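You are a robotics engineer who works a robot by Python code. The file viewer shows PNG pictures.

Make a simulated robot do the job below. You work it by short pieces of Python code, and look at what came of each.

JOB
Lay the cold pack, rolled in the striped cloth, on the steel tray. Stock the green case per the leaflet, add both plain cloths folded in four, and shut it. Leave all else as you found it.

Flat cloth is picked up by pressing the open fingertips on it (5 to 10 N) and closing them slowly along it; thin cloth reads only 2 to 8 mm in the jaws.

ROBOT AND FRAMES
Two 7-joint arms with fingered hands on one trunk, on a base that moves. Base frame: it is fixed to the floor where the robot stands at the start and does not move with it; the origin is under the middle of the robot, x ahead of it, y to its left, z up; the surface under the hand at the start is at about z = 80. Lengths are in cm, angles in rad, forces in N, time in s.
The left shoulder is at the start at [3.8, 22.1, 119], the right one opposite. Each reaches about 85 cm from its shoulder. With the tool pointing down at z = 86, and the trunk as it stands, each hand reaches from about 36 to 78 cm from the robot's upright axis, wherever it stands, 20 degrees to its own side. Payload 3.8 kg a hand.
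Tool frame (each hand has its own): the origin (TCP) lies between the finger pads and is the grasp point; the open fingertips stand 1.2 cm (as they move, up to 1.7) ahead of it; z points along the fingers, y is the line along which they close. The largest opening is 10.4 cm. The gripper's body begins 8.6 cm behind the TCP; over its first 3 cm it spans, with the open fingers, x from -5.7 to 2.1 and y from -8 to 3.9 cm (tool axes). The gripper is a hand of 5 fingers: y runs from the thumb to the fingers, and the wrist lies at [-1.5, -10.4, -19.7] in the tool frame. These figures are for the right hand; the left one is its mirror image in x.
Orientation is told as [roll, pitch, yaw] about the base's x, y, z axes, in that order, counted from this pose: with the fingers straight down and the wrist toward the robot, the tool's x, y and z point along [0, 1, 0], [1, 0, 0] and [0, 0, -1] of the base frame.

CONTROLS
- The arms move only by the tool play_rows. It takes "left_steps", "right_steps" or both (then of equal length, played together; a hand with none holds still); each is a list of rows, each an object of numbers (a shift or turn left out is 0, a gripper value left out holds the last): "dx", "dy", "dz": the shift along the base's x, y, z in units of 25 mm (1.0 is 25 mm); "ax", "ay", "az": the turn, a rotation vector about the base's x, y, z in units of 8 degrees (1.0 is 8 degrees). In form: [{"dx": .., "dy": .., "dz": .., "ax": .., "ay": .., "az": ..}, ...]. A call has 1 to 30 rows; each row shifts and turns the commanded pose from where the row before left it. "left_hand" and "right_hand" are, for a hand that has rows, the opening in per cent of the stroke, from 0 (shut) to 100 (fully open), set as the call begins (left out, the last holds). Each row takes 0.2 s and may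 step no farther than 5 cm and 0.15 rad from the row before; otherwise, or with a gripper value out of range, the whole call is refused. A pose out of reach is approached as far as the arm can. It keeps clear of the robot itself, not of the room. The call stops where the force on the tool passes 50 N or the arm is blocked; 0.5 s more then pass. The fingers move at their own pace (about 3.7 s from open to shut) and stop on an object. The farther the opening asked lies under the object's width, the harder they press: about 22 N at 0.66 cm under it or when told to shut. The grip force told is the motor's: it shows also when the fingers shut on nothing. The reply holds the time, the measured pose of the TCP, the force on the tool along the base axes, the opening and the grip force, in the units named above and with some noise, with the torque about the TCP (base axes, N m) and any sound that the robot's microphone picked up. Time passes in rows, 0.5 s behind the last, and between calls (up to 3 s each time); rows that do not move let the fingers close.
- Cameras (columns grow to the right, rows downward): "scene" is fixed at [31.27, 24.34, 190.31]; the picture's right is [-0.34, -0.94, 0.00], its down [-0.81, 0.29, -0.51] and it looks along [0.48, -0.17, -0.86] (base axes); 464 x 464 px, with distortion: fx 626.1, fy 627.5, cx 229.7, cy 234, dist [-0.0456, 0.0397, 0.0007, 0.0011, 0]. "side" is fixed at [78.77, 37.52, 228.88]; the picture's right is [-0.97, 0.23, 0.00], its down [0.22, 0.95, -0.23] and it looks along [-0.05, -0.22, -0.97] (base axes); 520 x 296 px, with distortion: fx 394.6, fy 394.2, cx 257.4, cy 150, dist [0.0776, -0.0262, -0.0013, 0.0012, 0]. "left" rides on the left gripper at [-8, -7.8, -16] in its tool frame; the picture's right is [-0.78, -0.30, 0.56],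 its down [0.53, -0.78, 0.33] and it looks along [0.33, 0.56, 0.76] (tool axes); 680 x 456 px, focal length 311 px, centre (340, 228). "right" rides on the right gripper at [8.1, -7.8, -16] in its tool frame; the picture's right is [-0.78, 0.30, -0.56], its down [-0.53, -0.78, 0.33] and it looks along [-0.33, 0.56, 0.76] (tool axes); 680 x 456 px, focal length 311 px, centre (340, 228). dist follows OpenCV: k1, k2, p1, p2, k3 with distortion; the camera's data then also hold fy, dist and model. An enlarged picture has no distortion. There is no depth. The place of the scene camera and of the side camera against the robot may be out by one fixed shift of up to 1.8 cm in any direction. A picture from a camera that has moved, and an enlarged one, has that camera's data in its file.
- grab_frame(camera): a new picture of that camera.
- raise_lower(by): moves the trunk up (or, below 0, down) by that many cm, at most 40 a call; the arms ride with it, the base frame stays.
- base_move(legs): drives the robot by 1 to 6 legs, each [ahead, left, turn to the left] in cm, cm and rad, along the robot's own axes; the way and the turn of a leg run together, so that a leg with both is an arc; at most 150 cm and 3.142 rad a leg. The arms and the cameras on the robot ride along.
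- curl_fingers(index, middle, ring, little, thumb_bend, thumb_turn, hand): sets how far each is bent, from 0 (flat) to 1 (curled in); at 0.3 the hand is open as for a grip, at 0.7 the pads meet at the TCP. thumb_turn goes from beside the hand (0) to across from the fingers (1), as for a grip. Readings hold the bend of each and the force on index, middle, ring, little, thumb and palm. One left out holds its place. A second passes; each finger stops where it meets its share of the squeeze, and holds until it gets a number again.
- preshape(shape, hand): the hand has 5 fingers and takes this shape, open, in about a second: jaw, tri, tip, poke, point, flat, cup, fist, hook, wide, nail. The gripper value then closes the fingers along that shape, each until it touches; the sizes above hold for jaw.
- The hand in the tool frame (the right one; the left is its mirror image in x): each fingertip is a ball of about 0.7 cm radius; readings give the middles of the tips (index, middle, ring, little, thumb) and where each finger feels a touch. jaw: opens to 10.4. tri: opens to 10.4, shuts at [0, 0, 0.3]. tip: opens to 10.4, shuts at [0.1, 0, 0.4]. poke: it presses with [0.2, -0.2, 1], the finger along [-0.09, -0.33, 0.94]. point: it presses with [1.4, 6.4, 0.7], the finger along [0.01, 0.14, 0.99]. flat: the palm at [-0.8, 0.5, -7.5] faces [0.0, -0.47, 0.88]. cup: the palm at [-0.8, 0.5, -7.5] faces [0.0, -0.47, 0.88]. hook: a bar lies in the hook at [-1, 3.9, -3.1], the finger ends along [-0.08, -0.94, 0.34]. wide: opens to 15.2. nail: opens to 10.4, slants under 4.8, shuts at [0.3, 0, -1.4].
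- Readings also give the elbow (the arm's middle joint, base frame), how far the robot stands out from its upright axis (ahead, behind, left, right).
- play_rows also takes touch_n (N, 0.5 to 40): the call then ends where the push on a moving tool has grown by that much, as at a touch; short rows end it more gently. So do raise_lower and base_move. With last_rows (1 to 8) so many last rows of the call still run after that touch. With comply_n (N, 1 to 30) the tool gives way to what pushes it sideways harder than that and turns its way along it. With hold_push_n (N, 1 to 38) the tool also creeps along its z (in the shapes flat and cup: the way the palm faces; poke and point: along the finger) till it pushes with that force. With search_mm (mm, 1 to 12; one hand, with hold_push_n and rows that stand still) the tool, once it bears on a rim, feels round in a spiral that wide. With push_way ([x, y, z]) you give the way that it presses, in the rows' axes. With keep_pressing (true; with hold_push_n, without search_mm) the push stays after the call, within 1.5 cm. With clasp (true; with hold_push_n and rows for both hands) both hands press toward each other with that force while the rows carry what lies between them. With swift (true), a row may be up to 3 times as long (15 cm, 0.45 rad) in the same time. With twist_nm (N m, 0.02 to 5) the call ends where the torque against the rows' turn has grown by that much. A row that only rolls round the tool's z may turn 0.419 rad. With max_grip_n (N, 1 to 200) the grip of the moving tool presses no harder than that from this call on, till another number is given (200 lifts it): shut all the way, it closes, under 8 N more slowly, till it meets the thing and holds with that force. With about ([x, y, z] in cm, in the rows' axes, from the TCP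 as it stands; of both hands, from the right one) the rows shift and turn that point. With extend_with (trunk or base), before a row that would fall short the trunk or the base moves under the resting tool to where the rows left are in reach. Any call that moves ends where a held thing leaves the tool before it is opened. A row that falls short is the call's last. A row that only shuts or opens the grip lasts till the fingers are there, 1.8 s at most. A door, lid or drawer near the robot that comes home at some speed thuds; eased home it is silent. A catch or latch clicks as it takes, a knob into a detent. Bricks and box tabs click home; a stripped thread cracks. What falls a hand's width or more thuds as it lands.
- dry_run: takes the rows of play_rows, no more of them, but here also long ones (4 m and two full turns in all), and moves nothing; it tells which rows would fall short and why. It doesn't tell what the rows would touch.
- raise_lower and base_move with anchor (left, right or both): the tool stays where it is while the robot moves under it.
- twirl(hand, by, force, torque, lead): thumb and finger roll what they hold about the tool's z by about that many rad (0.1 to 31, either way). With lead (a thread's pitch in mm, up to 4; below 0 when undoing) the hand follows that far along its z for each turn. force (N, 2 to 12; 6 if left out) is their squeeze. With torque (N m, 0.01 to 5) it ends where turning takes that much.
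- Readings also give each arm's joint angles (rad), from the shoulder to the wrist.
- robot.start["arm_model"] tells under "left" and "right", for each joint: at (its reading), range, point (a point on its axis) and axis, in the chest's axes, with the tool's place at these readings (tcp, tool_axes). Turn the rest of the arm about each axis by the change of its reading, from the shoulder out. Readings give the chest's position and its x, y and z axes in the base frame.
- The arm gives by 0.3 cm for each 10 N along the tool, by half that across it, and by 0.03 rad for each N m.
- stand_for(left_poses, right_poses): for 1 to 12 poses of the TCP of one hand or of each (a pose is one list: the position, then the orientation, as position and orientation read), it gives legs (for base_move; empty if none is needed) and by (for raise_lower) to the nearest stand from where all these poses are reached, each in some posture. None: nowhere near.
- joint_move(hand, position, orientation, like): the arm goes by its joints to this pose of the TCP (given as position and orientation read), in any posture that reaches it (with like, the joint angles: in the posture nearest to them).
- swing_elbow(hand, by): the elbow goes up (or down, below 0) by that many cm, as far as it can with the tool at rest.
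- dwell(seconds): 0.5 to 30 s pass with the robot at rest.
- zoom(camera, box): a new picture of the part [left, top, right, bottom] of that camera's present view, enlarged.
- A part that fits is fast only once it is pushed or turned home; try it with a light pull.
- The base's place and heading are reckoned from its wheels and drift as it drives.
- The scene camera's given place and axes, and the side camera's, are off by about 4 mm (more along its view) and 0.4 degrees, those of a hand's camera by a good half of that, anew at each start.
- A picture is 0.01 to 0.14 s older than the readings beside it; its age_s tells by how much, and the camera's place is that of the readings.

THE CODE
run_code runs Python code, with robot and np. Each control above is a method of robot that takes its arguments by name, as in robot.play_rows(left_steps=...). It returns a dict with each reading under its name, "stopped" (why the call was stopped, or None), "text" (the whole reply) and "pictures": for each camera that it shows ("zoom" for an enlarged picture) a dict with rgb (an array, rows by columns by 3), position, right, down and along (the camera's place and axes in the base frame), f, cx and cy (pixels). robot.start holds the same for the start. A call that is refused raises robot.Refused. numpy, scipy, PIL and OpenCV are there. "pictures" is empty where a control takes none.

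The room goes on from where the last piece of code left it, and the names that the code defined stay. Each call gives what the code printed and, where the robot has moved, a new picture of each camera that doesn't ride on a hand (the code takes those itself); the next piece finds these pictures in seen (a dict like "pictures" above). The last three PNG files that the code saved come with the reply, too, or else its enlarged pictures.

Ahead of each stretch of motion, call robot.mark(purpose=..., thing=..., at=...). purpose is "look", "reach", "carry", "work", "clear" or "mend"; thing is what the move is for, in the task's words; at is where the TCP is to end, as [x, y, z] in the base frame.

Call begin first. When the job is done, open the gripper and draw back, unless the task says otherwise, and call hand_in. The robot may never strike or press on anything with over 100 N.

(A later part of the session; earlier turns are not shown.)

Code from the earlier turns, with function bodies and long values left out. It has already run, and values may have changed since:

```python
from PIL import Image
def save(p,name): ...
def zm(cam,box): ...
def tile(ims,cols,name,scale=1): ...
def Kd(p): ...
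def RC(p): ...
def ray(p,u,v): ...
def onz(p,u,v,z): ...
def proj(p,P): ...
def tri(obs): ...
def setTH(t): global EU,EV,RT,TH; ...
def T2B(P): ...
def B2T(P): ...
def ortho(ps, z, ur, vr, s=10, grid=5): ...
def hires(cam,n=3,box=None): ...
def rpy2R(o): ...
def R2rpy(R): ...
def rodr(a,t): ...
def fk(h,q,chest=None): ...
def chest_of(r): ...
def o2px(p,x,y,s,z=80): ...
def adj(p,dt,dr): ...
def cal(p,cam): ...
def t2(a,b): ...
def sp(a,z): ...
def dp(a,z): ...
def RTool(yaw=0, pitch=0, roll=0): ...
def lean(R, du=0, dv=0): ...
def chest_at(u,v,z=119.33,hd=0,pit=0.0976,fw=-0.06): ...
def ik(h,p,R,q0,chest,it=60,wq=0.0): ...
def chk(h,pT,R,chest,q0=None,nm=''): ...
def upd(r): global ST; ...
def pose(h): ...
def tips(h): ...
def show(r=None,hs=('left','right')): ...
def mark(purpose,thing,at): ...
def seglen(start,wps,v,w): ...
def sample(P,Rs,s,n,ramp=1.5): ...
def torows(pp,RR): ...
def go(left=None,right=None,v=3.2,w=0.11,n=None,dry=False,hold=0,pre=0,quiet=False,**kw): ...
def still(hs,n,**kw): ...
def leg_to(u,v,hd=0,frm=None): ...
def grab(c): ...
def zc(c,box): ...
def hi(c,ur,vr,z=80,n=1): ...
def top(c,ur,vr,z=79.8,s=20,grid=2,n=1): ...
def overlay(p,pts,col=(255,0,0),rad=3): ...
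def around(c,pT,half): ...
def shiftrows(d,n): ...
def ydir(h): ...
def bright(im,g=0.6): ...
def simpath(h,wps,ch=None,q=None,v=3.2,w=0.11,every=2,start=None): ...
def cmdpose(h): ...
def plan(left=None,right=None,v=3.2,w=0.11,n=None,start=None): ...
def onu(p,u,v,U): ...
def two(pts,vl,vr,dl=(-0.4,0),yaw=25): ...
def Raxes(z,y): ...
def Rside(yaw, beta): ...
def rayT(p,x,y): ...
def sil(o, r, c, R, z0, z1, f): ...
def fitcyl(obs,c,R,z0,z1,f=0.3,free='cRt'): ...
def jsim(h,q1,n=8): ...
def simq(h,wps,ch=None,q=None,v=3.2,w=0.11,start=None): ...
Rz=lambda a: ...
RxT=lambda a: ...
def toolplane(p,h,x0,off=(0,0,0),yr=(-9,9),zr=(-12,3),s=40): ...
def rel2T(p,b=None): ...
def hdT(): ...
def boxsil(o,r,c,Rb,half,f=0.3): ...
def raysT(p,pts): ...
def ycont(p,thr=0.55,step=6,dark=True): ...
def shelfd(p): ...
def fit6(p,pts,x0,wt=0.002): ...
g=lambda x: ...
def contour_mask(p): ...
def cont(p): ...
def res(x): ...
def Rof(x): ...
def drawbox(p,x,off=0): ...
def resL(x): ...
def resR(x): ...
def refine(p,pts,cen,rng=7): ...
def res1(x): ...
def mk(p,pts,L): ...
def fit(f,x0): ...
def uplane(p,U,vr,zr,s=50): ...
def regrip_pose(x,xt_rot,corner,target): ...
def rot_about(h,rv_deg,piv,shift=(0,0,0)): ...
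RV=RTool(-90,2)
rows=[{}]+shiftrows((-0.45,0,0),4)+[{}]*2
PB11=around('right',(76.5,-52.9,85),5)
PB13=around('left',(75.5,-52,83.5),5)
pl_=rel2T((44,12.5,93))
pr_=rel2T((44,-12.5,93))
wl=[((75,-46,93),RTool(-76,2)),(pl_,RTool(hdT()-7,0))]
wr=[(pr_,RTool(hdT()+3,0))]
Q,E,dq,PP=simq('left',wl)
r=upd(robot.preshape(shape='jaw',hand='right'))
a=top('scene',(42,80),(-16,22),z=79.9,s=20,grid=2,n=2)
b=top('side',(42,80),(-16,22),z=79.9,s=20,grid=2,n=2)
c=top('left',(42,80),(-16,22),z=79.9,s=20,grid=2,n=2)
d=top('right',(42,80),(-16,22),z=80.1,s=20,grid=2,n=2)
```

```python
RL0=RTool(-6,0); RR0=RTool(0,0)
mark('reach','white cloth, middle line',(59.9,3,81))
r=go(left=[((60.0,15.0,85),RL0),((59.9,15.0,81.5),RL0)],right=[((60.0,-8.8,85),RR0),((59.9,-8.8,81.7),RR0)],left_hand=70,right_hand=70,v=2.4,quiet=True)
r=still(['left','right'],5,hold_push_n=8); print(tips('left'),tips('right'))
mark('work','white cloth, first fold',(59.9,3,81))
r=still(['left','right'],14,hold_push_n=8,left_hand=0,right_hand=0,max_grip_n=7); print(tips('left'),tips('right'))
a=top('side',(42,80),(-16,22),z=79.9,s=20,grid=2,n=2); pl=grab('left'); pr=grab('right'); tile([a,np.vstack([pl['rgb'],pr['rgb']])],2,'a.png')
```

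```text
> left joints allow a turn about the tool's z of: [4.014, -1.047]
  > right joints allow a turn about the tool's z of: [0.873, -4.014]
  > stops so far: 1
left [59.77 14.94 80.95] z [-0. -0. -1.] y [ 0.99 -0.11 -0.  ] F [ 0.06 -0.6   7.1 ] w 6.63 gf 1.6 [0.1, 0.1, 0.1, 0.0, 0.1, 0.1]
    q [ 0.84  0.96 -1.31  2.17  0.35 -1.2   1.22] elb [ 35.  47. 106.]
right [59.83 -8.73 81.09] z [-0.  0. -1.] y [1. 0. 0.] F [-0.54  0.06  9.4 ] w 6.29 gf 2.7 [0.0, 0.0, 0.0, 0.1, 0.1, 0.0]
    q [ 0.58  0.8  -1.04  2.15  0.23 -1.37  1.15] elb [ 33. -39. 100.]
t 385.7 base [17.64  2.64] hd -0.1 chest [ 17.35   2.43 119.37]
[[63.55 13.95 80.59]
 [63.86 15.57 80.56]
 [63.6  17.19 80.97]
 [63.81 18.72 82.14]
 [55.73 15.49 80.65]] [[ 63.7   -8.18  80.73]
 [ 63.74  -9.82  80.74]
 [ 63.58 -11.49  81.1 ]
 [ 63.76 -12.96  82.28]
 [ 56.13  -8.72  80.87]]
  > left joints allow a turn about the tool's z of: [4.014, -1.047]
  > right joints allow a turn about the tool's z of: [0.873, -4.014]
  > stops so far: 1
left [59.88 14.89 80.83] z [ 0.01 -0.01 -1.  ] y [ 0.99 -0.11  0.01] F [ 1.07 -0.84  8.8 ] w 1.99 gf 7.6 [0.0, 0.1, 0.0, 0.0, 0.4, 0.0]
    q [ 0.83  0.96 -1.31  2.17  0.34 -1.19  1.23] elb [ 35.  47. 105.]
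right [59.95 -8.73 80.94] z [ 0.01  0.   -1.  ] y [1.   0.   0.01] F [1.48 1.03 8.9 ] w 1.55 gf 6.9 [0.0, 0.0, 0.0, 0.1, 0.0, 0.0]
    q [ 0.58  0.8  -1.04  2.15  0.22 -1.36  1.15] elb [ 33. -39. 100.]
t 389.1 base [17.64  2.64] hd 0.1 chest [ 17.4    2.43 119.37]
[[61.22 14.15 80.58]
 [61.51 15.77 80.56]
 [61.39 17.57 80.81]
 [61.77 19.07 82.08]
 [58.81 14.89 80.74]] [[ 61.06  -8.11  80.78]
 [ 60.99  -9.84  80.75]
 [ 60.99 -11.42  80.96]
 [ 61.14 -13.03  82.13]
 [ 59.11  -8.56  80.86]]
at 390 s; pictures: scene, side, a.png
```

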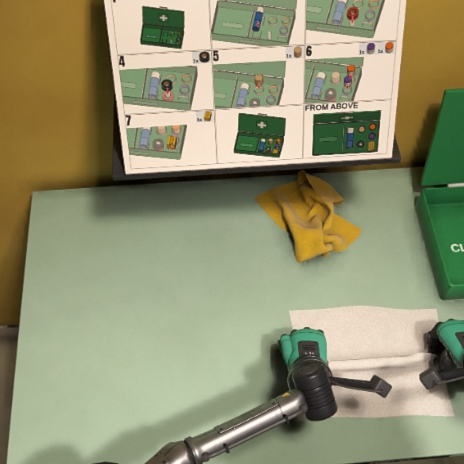

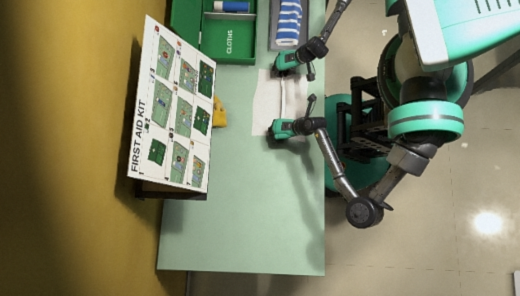

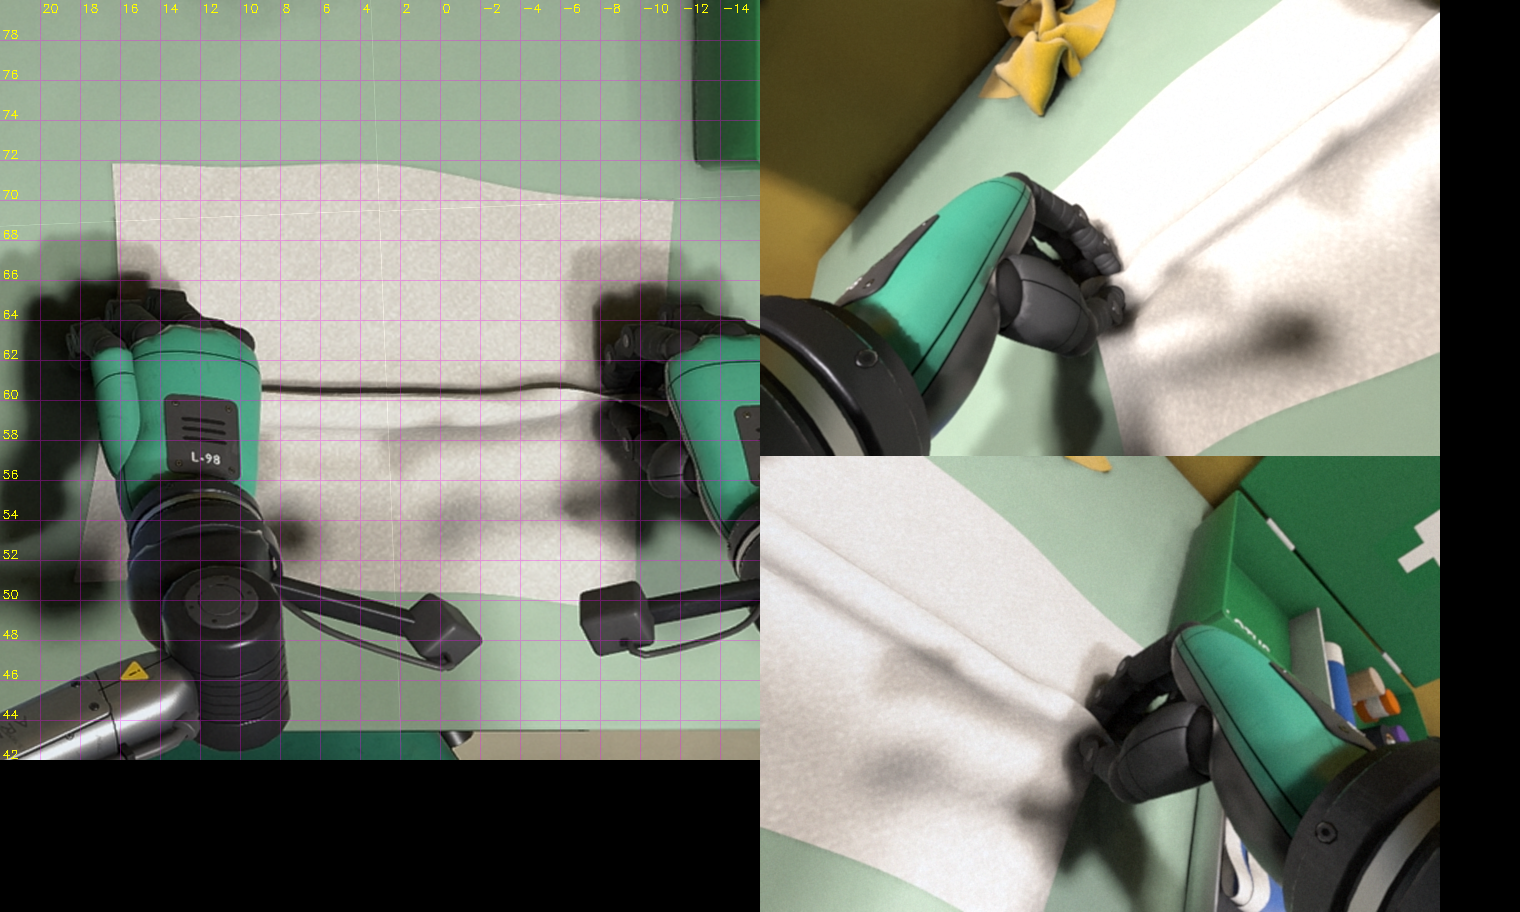

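```python
r=still(['left','right'],3,hold_push_n=4,left_hand=0,right_hand=0,max_grip_n=18); print(tips('left')[[0,1,4]],tips('right')[[0,1,4]])
RL1=RTool(-3,0); RR1=RTool(3,0)
wl=[((60.5,15.2,86),RL0),((65,16.5,92),RL1),((77.3,19.0,93.0),RL1)]
wr=[((60.5,-8.6,86.2),RR0),((65.3,-7.4,92.2),RR1),((78.2,-5.0,93.2),RR1)]
r=go(left=wl,right=wr,v=2.2)
a=top('side',(50,88),(-16,26),z=86,s=16,grid=2,n=2); pl=grab('left'); pr=grab('right'); tile([a,np.vstack([pl['rgb'],pr['rgb']])],2,'a.png')
z=around('scene',(77,7,87),20); Image.fromarray(np.asarray(z['rgb']).astype(np.uint8)).save('b.png')
```

```text
> left joints allow a turn about the tool's z of: [4.014, -1.047]
  > right joints allow a turn about the tool's z of: [0.873, -4.189]
  > stops so far: 1
left [59.86 14.92 80.9 ] z [ 0.   -0.01 -1.  ] y [ 0.99 -0.11  0.  ] F [ 0.65 -0.86  5.4 ] w 0.75 gf 18.2 [0.0, 0.0, 0.0, 0.1, 0.1, 0.1]
    q [ 0.84  0.96 -1.31  2.17  0.34 -1.19  1.22] elb [ 35.  47. 105.]
right [59.81 -8.72 81.04] z [ 0.  0. -1.] y [1. 0. 0.] F [-0.13  0.48  4.6 ] w 0.87 gf 18.4 [0.0, 0.1, 0.0, 0.0, 0.0, 0.0]
    q [ 0.58  0.8  -1.04  2.15  0.23 -1.36  1.15] elb [ 33. -39. 100.]
t 391.1 base [17.64  2.64] hd -0.1 chest [ 17.44   2.43 119.35]
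[[60.7  14.21 80.65]
 [60.85 15.97 80.59]
 [59.35 14.9  80.85]] [[60.83 -8.08 80.78]
 [60.76 -9.87 80.76]
 [59.33 -8.58 81.06]]
  > left joints allow a turn about the tool's z of: [1.92, -2.094]
  > right joints allow a turn about the tool's z of: [1.571, -1.745]
  > stops so far: 1
left [77.39 19.19 92.99] z [-0.  0. -1.] y [ 1.   -0.05 -0.  ] F [ 0.73 -0.   -0.2 ] w 0.26 gf 18.1 [0.1, 0.0, 0.0, 0.1, 0.1, 0.0]
    q [ 1.18  0.76 -1.11  1.67  0.78 -1.24  0.8 ] elb [ 42.  43. 109.]
right [78.26 -4.96 93.1 ] z [-0. -0. -1.] y [ 1.    0.04 -0.  ] F [ 0.14  0.25 -0.3 ] w 0.75 gf 18.1 [0.1, 0.1, 0.1, 0.1, 0.1, 0.0]
    q [ 1.05  0.41 -0.92  1.55  0.52 -1.42  0.77] elb [ 45. -29. 105.]
t 395.1 base [17.64  2.64] hd -0.1 chest [ 17.53   2.45 119.39]
at 395 s; pictures: scene, side, a.png, b.png
```

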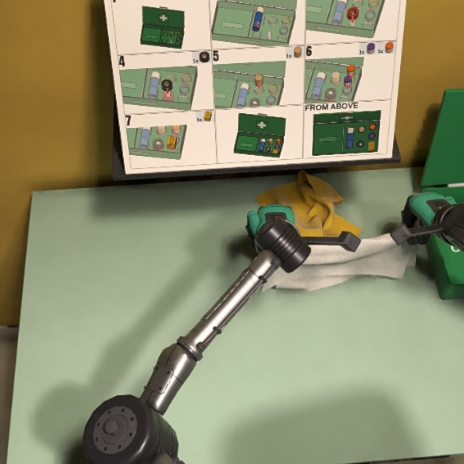

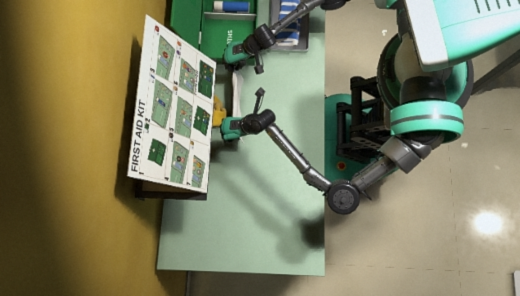

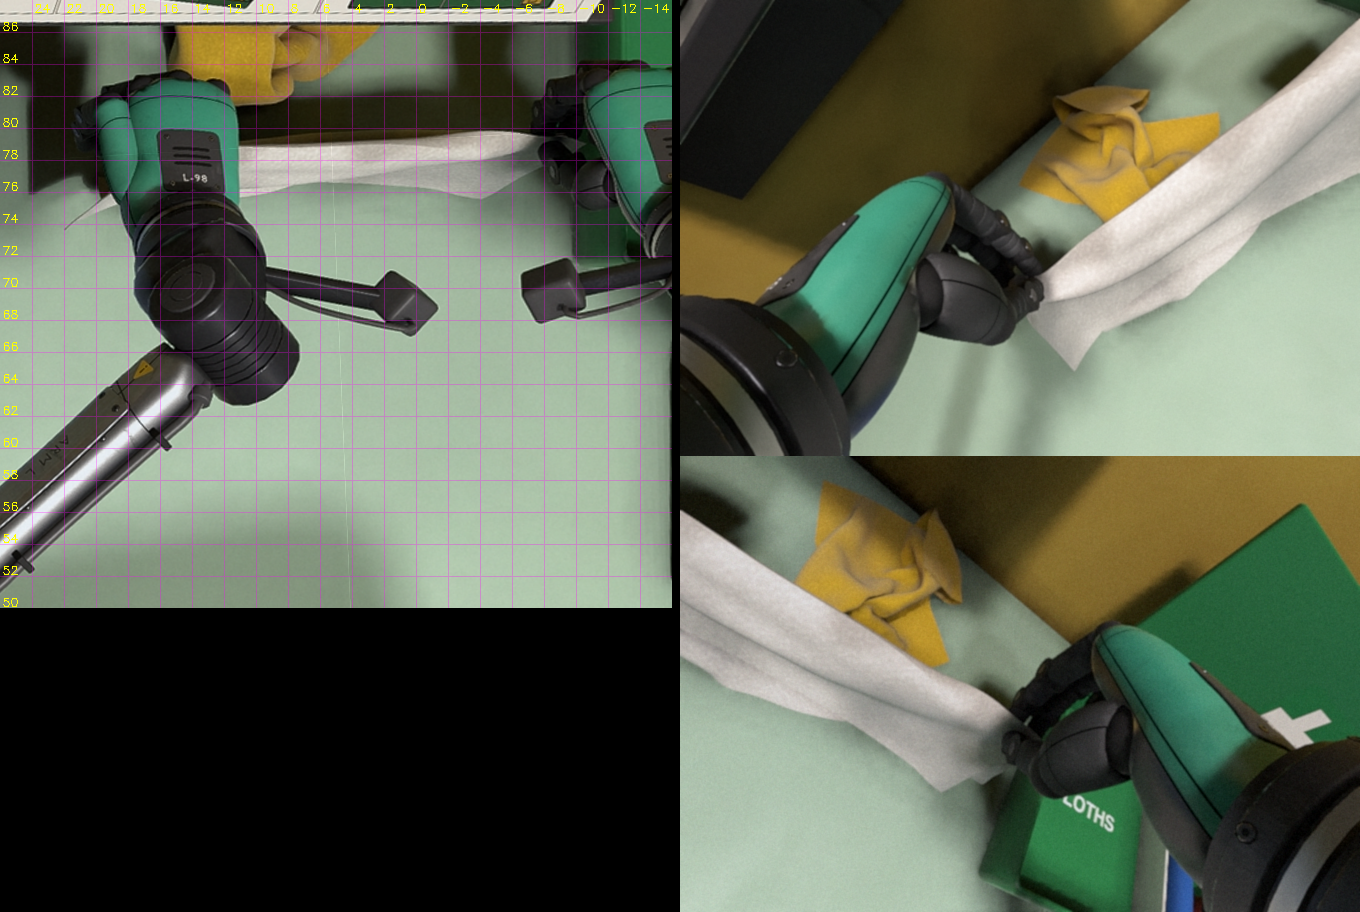

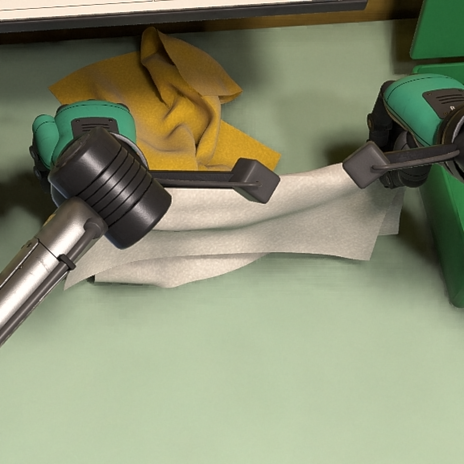

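```python
ps_=grab('side'); uv=proj(ps_,T2B([73.65,24.0,86]))[0]
X,e=tri([(pl,395,370),(z,65,289),(ps_,*uv)]); print('near left',B2T(X),e)
uv=proj(ps_,T2B([75.6,-2.1,86]))[0]
X,e=tri([(pr,261,335),(z,369,260),(ps_,*uv)]); print('near right',B2T(X),e)
print(B2T(onz(z,92,280,79.9)),B2T(onz(z,170,288,79.9)),B2T(onz(z,398,234,82)))
def pitched(yaw,p): return RTool(yaw,p)
wl=[((74,19.3,90.5),RTool(-3,12)),((68,19.3,87.3),RTool(-3,28)),((62.5,19.3,84.2),RTool(-3,40)),((60,19.3,82.6),RTool(-3,45))]
wr=[((74.6,-5.1,90.6),RTool(3,12)),((68.4,-5.1,87.5),RTool(3,28)),((62.7,-5.1,84.4),RTool(3,40)),((60.2,-5.1,82.8),RTool(3,45))]
for h,w in (('left',wl),('right',wr)):
    Q,E,dq,PP=simq(h,w+[(np.array(w[-1][0])+[-6,0,2],w[-1][1])]); print(h,Q[-1],E,dq,PP[-1][3],PP[-1][5])
r=go(left=wl+[(np.array(wl[-1][0])+[-6,0,2],wl[-1][1])],right=wr+[(np.array(wr[-1][0])+[-6,0,2],wr[-1][1])],dry=True)
```

```text
near left [73.74 22.43 83.77] [0.42, 1.15, 1.03]
near right [76.3  -5.64 80.42] [0.43, 0.76, 1.17]
[76.77 18.49 79.9 ] [75.45 11.66 79.9 ] [78.17 -9.03 82.  ]
left [ 0.28  1.18 -1.36  2.33 -1.14 -1.25  1.92] 2.032125009019136e-06 0.29850532292223936 [ 24.76  50.42 105.56] [32.78 21.91 91.16]
right [ 0.22  0.82 -1.3   2.25 -1.14 -1.28  1.63] 1.9418668202488645e-06 0.26209754960658765 [ 24.84 -39.08  97.27] [32.98 -7.72 91.36]
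11 rows; ['every row is in reach']
at 395 s; pictures: scene, side
```

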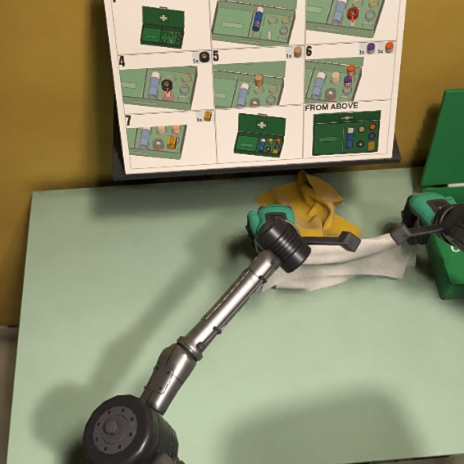

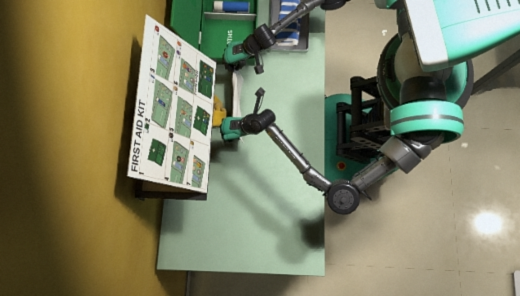

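```python
wl=[((77.4,19.4,94.8),RTool(-3,2)),((74,19.5,92.2),RTool(-3,12)),((67.5,19.5,88.3),RTool(-3,27)),((62.5,19.5,84.4),RTool(-3,39)),((59.5,19.5,82.4),RTool(-3,45))]
wr=[((78,-5.1,94.9),RTool(3,2)),((74.4,-5.1,92.3),RTool(3,12)),((67.6,-5.1,88.4),RTool(3,27)),((62.4,-5.1,84.6),RTool(3,39)),((59.3,-5.1,82.6),RTool(3,45))]
r=go(left=wl,right=wr,v=1.7)
a=top('side',(46,84),(-14,26),z=80.2,s=18,grid=2,n=2); pl=grab('left'); pr=grab('right'); tile([a,np.vstack([pl['rgb'],pr['rgb']])],2,'a.png')
a=top('scene',(46,84),(-14,26),z=80.2,s=18,grid=2,n=2); Image.fromarray(a).save('b.png')
```

```text
> left joints allow a turn about the tool's z of: [1.222, -2.793]
  > right joints allow a turn about the tool's z of: [2.094, -5.585]
  > stops so far: 1
left [59.38 19.45 82.41] z [ 0.7  -0.04 -0.71] y [ 0.71 -0.03  0.7 ] F [ 0.46 -0.91 -0.6 ] w 0.24 gf 18.2 [0.1, 0.1, 0.0, 0.0, 0.0, 0.0]
    q [ 0.38  1.1  -1.33  2.17 -1.04 -1.15  1.94] elb [ 27.  49. 104.]
right [59.22 -5.1  82.6 ] z [ 0.7   0.03 -0.71] y [0.71 0.04 0.71] F [ 0.12  1.07 -0.4 ] w 0.41 gf 18.4 [0.0, 0.0, 0.0, 0.1, 0.0, 0.0]
    q [ 0.33  0.77 -1.28  2.1  -1.05 -1.21  1.67] elb [ 27. -38.  97.]
t 398.8 base [17.64  2.64] hd -0.1 chest [ 17.54   2.45 119.37]
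at 399 s; pictures: scene, side, a.png, b.png
```

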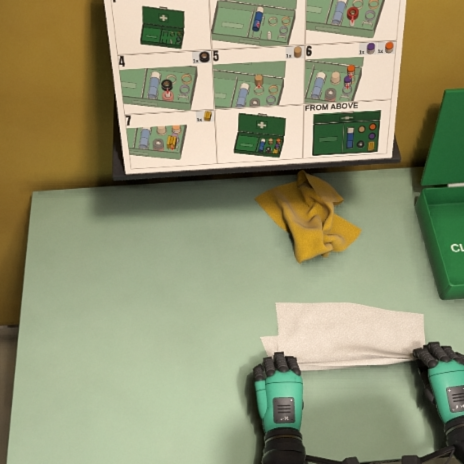

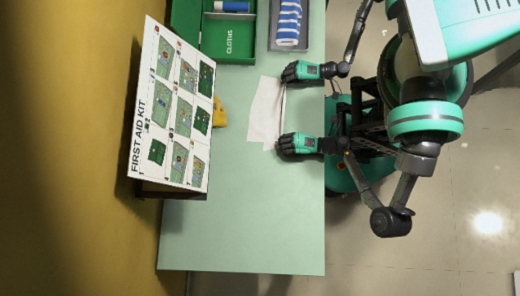

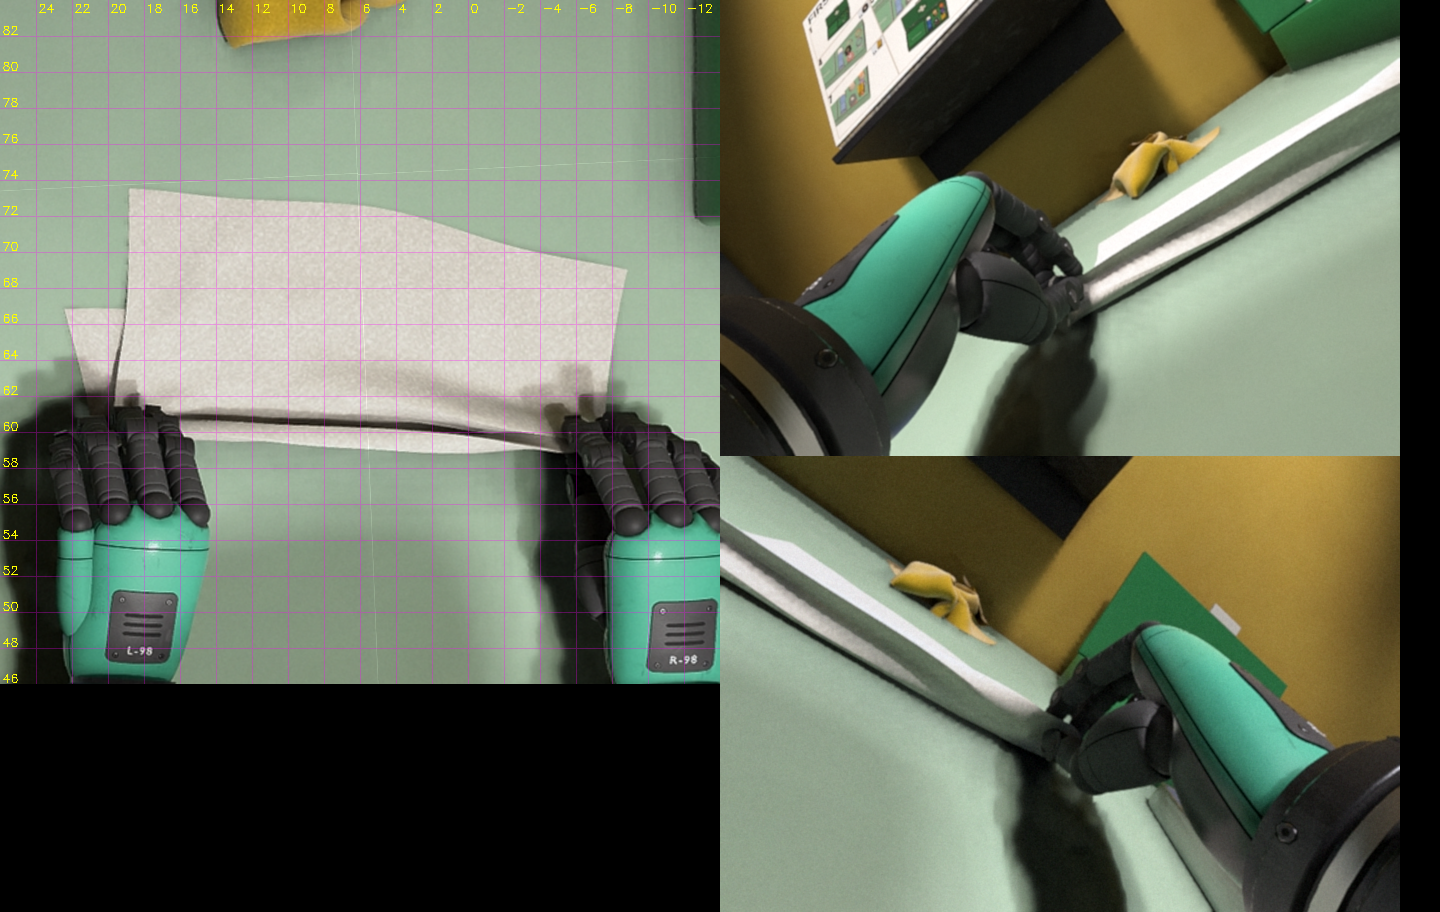

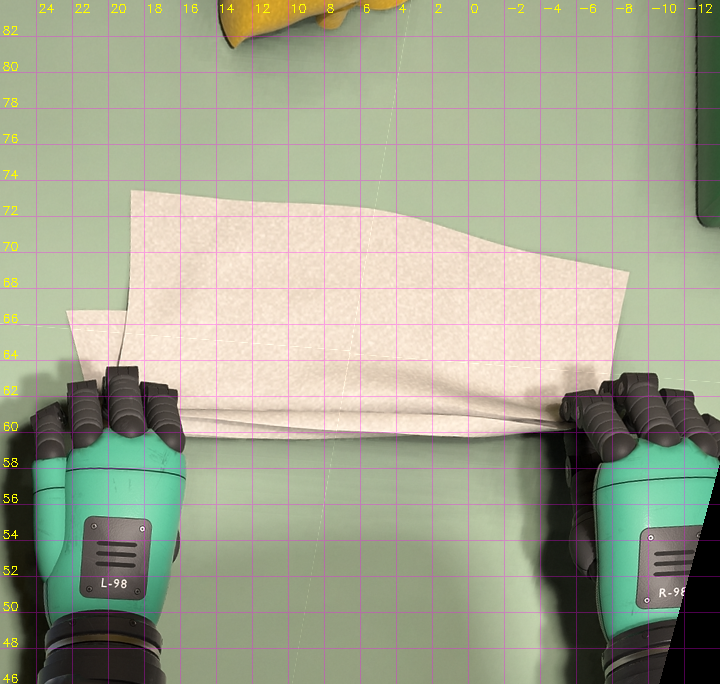

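```python
z1=around('left',(60.5,16,81.5),7); z2=around('right',(60.5,-2,81.5),7); z3=around('scene',(63,18,81),8); z4=around('side',(63,18,81),8)
tile([np.asarray(x['rgb']).astype(np.uint8) for x in (z1,z2,z3,z4)],2,'a.png'); print(tips('left'),tips('right'))
```

```text
[[60.31 18.84 82.8 ]
 [59.88 20.55 82.54]
 [59.7  22.23 82.45]
 [59.03 23.68 83.62]
 [59.17 19.25 82.02]] [[60.2  -4.36 83.04]
 [60.   -6.23 82.86]
 [59.56 -7.7  82.83]
 [59.01 -9.4  83.77]
 [59.02 -4.85 82.42]]
at 399 s; pictures: a.png
```

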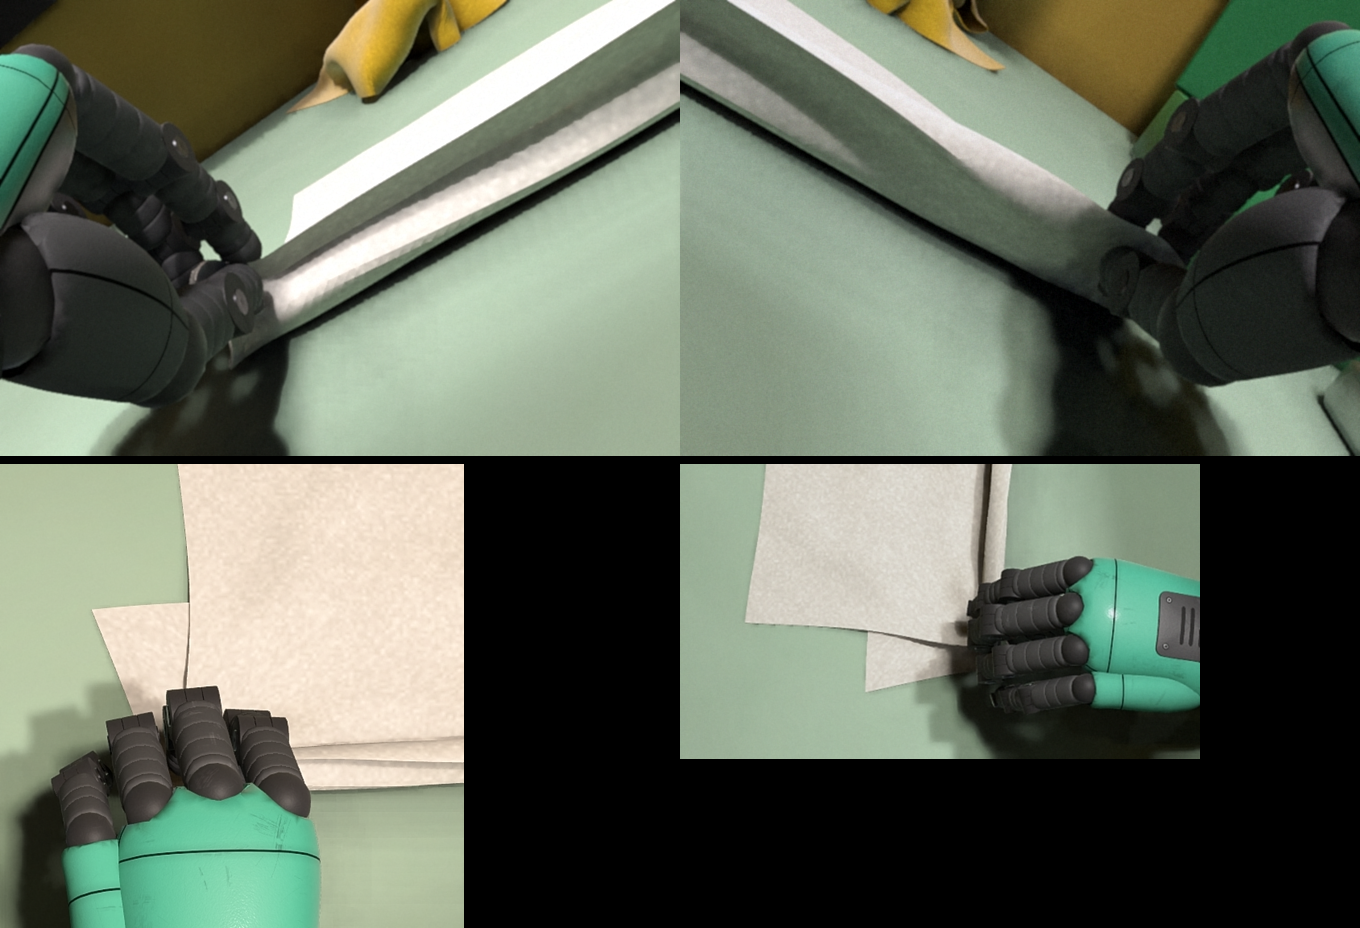

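```python
wl=[((53.0,19.4,82.3),RTool(-3,40))]; wr=[((53.6,-5.1,82.5),RTool(3,40))]
r=go(left=wl,right=wr,v=1.3)
a=top('side',(44,76),(-14,26),z=80.2,s=18,grid=2,n=2); pl=grab('left'); pr=grab('right'); b=top('scene',(44,76),(-14,26),z=80.2,s=18,grid=2,n=2)
tile([a,b,pl['rgb'],pr['rgb']],2,'a.png')
```

```text
> left joints allow a turn about the tool's z of: [1.222, -2.793]
  > right joints allow a turn about the tool's z of: [1.92, -5.585]
  > stops so far: 1
left [53.02 19.42 82.25] z [ 0.65 -0.03 -0.76] y [ 0.76 -0.04  0.65] F [ 0.21 -0.77 -0.5 ] w 0.24 gf 17.7 [0.1, 0.0, 0.0, 0.0, 0.0, 0.0]
    q [ 0.28  1.18 -1.38  2.31 -1.07 -1.24  1.9 ] elb [ 25.  50. 105.]
right [53.66 -5.07 82.46] z [ 0.64  0.03 -0.76] y [0.76 0.04 0.65] F [ 0.1   0.75 -0.2 ] w 0.41 gf 18.0 [0.0, 0.0, 0.0, 0.0, 0.1, 0.0]
    q [ 0.25  0.82 -1.34  2.23 -1.04 -1.29  1.62] elb [ 25. -39.  97.]
t 400.7 base [17.64  2.64] hd -0.1 chest [ 17.54   2.46 119.35]
at 401 s; pictures: scene, side, a.png
```

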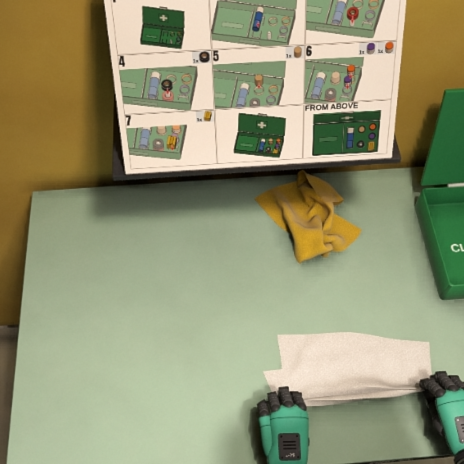

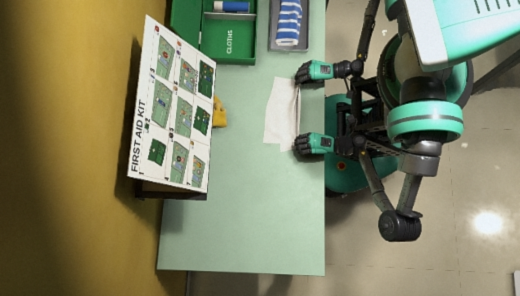

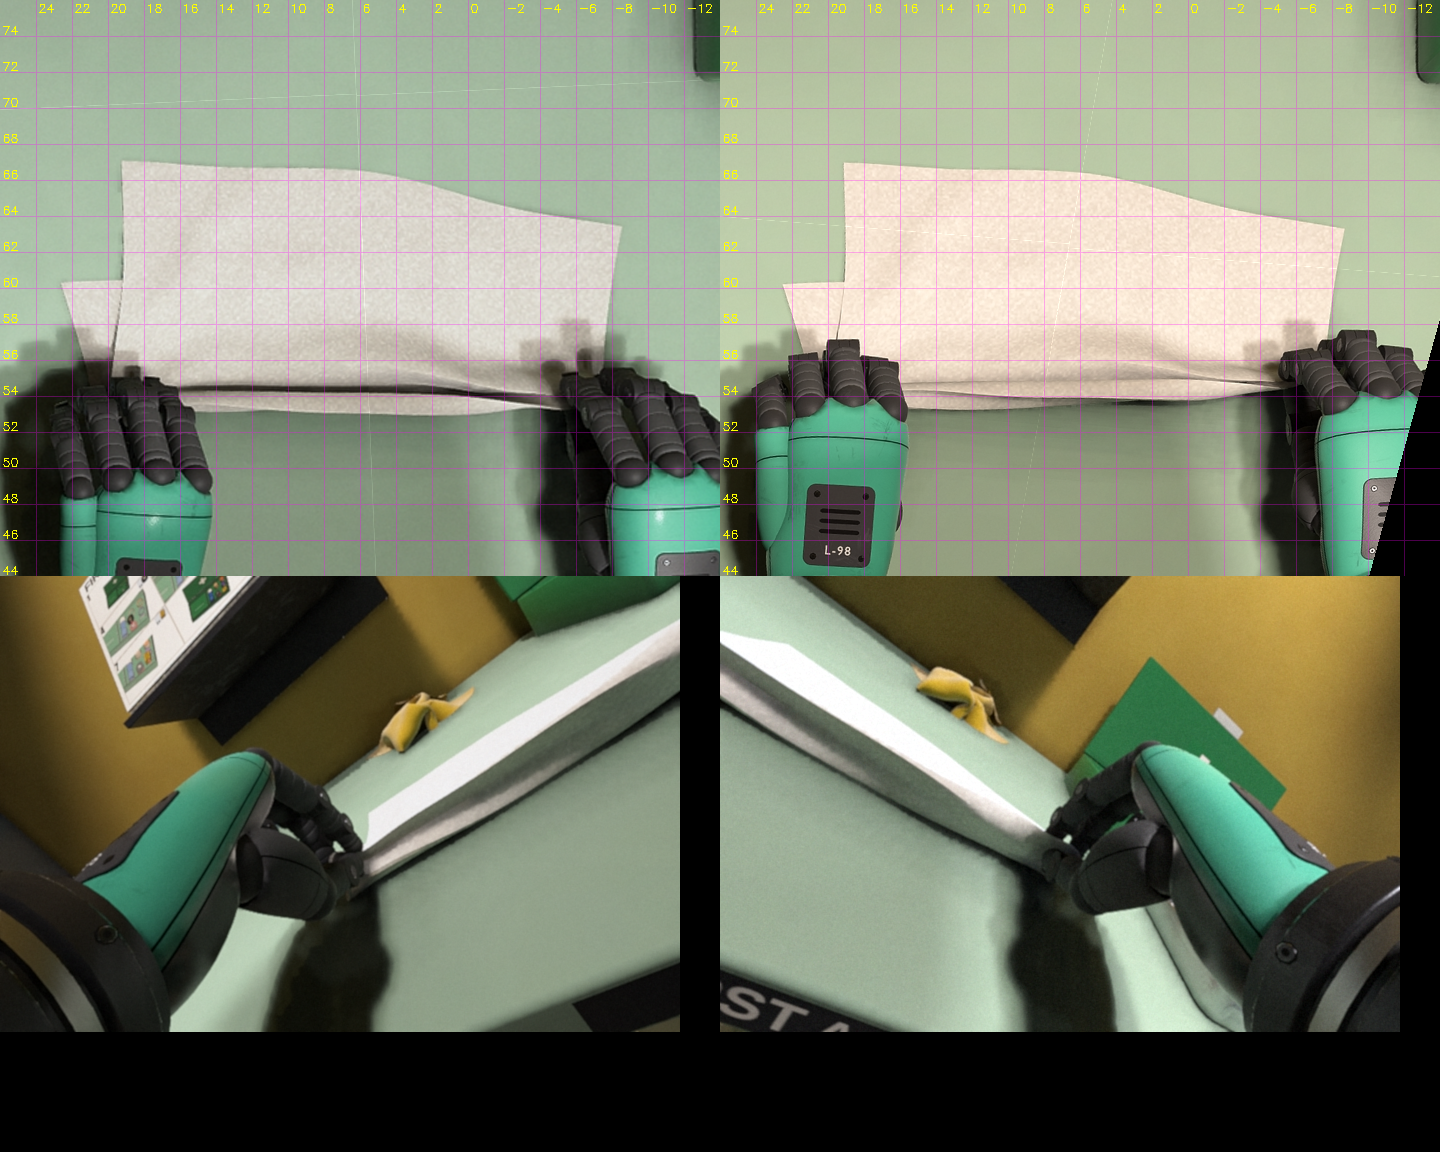

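```python
mark('clear','white cloth',(55,17,87))
r=go(left=[((52.2,19.4,82.6),RTool(-3,38))],right=[((52.8,-5.1,82.8),RTool(3,38))],n=2,hold=2,left_hand=26,right_hand=26,quiet=True)
r=go(left=[((50.3,19.4,84.2),RTool(-3,30)),((53,18.5,88),RTool(-8,5))],right=[((50.8,-5.1,84.4),RTool(3,30)),((53,-6.5,88),RTool(5,5))],v=2.2,w=0.13)
a=top('side',(44,76),(-14,26),z=80.2,s=18,grid=2,n=2); pl=grab('left'); pr=grab('right'); b=top('scene',(44,76),(-14,26),z=80.2,s=18,grid=2,n=2)
tile([a,b,pl['rgb'],pr['rgb']],2,'a.png')
```

```text
> left hand out of reach, approached as far as the arm can: row 3 (row 3: joint 4 at its end (1 is at the shoulder); short by 1.2 cm and 0.122 rad)
  > left joints allow a turn about the tool's z of: [1.047, -1.92]
  > right joints allow a turn about the tool's z of: [1.222, 0.0]
  > stops so far: 1
left [50.43 19.31 84.16] z [ 0.49 -0.03 -0.87] y [ 0.87 -0.05  0.49] F [ 0.39  0.11 -0.5 ] w 2.89 gf 0.1 [0.0, 0.1, 0.1, 0.1, 0.0, 0.0]
    q [ 0.29  1.28 -1.34  2.51 -0.79 -1.23  1.74] elb [ 25.  52. 108.]
right [50.88 -5.27 85.77] z [ 0.37  0.02 -0.93] y [0.93 0.06 0.37] F [0.39 0.11 0.  ] w 2.74 gf 0.1 [0.0, 0.0, 0.1, 0.1, 0.0, 0.1]
    q [ 0.28  0.84 -1.2   2.5  -0.53 -1.43  1.3 ] elb [ 26. -40.  98.]
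t 403.0 base [17.64  2.64] hd -0.1 chest [ 17.51   2.47 119.35]
at 403 s; pictures: scene, side, a.png
```

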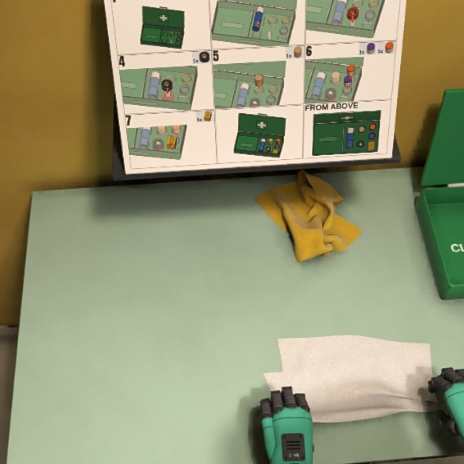

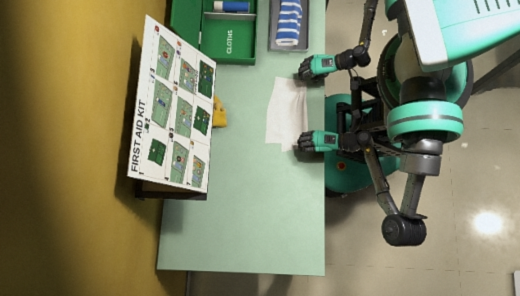

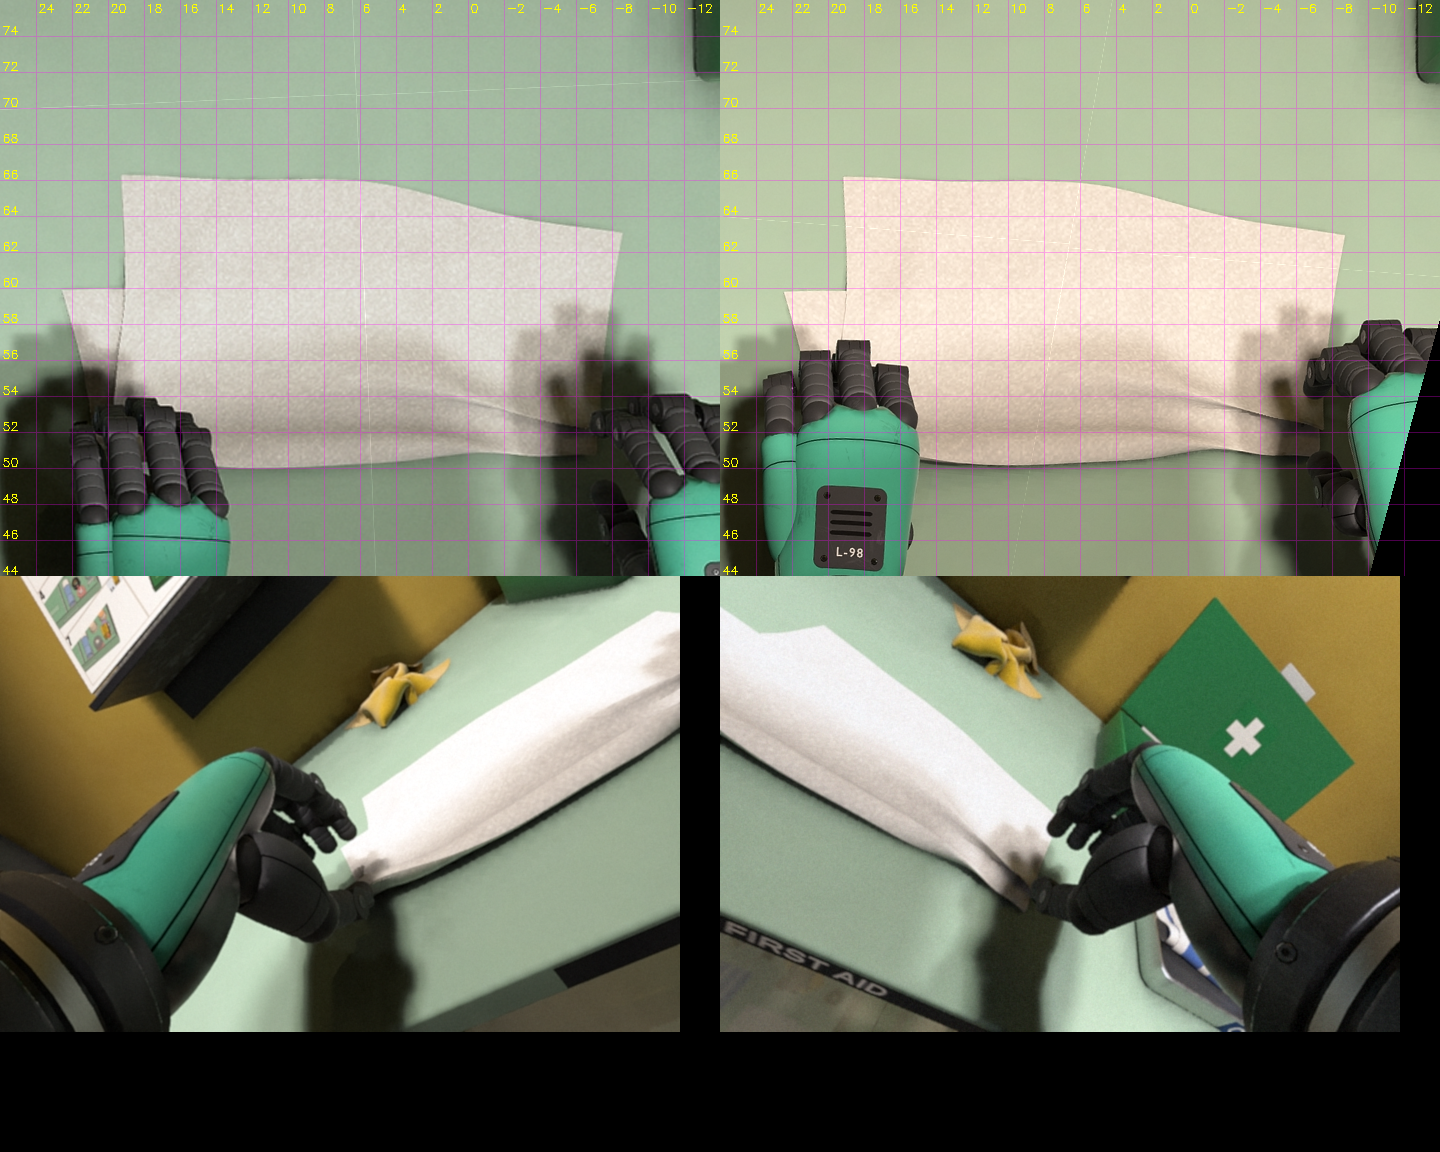

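```python
mark('mend','white cloth, even the edges',(53,14,81))
RLp=RTool(-5,0)
r=go(left=[((55,16.5,85.5),RTool(-5,10)),((58.3,14.3,82.2),RLp)],right=[((56,-9,88),RTool(8,5)),((58,-10,89),RTool(8,0))],v=2.0,left_hand=8,max_grip_n=6,quiet=True)
r=still(['left'],4,hold_push_n=4); print(tips('left'))
r=upd(robot.play_rows(left_steps=shiftrows((-4.0,0.6,0),6),hold_push_n=4)); show(r,['left'])
a=top('side',(44,76),(-14,26),z=80.2,s=18,grid=2,n=2); pl=grab('left'); pr=grab('right'); b=top('scene',(44,76),(-14,26),z=80.2,s=18,grid=2,n=2)
tile([a,b,pl['rgb'],pr['rgb']],2,'a.png')
```

```text
> left joints allow a turn about the tool's z of: [1.047, -1.92]
  > stops so far: 1
left [51.05 19.21 83.54] z [ 0.48 -0.03 -0.88] y [ 0.87 -0.05  0.48] F [ 0.54 -0.06 -0.7 ] w 0.77 gf 0.1 [0.0, 0.0, 0.0, 0.1, 0.1, 0.0]
    q [ 0.3   1.26 -1.33  2.49 -0.77 -1.22  1.74] elb [ 25.  51. 108.]
t 404.9 base [17.64  2.64] hd -0.1 chest [ 17.53   2.46 119.35]
[[52.24 18.51 83.7 ]
 [52.24 20.31 83.75]
 [52.28 21.82 84.11]
 [51.83 23.52 85.33]
 [50.16 19.23 82.74]]
  > left joints allow a turn about the tool's z of: [1.047, -2.094]
  > stops so far: 1
left [47.43 19.78 82.65] z [ 0.48 -0.02 -0.88] y [ 0.88 -0.04  0.48] F [ 0.75 -0.1  -0.4 ] w 0.77 gf 0.0 [0.0, 0.1, 0.0, 0.1, 0.1, 0.0]
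    q [ 0.21  1.29 -1.39  2.51 -0.91 -1.26  1.8 ] elb [ 23.  52. 108.]
t 406.6 base [17.64  2.64] hd -0.1 chest [ 17.53   2.46 119.35]
at 407 s; pictures: scene, side, a.png
```

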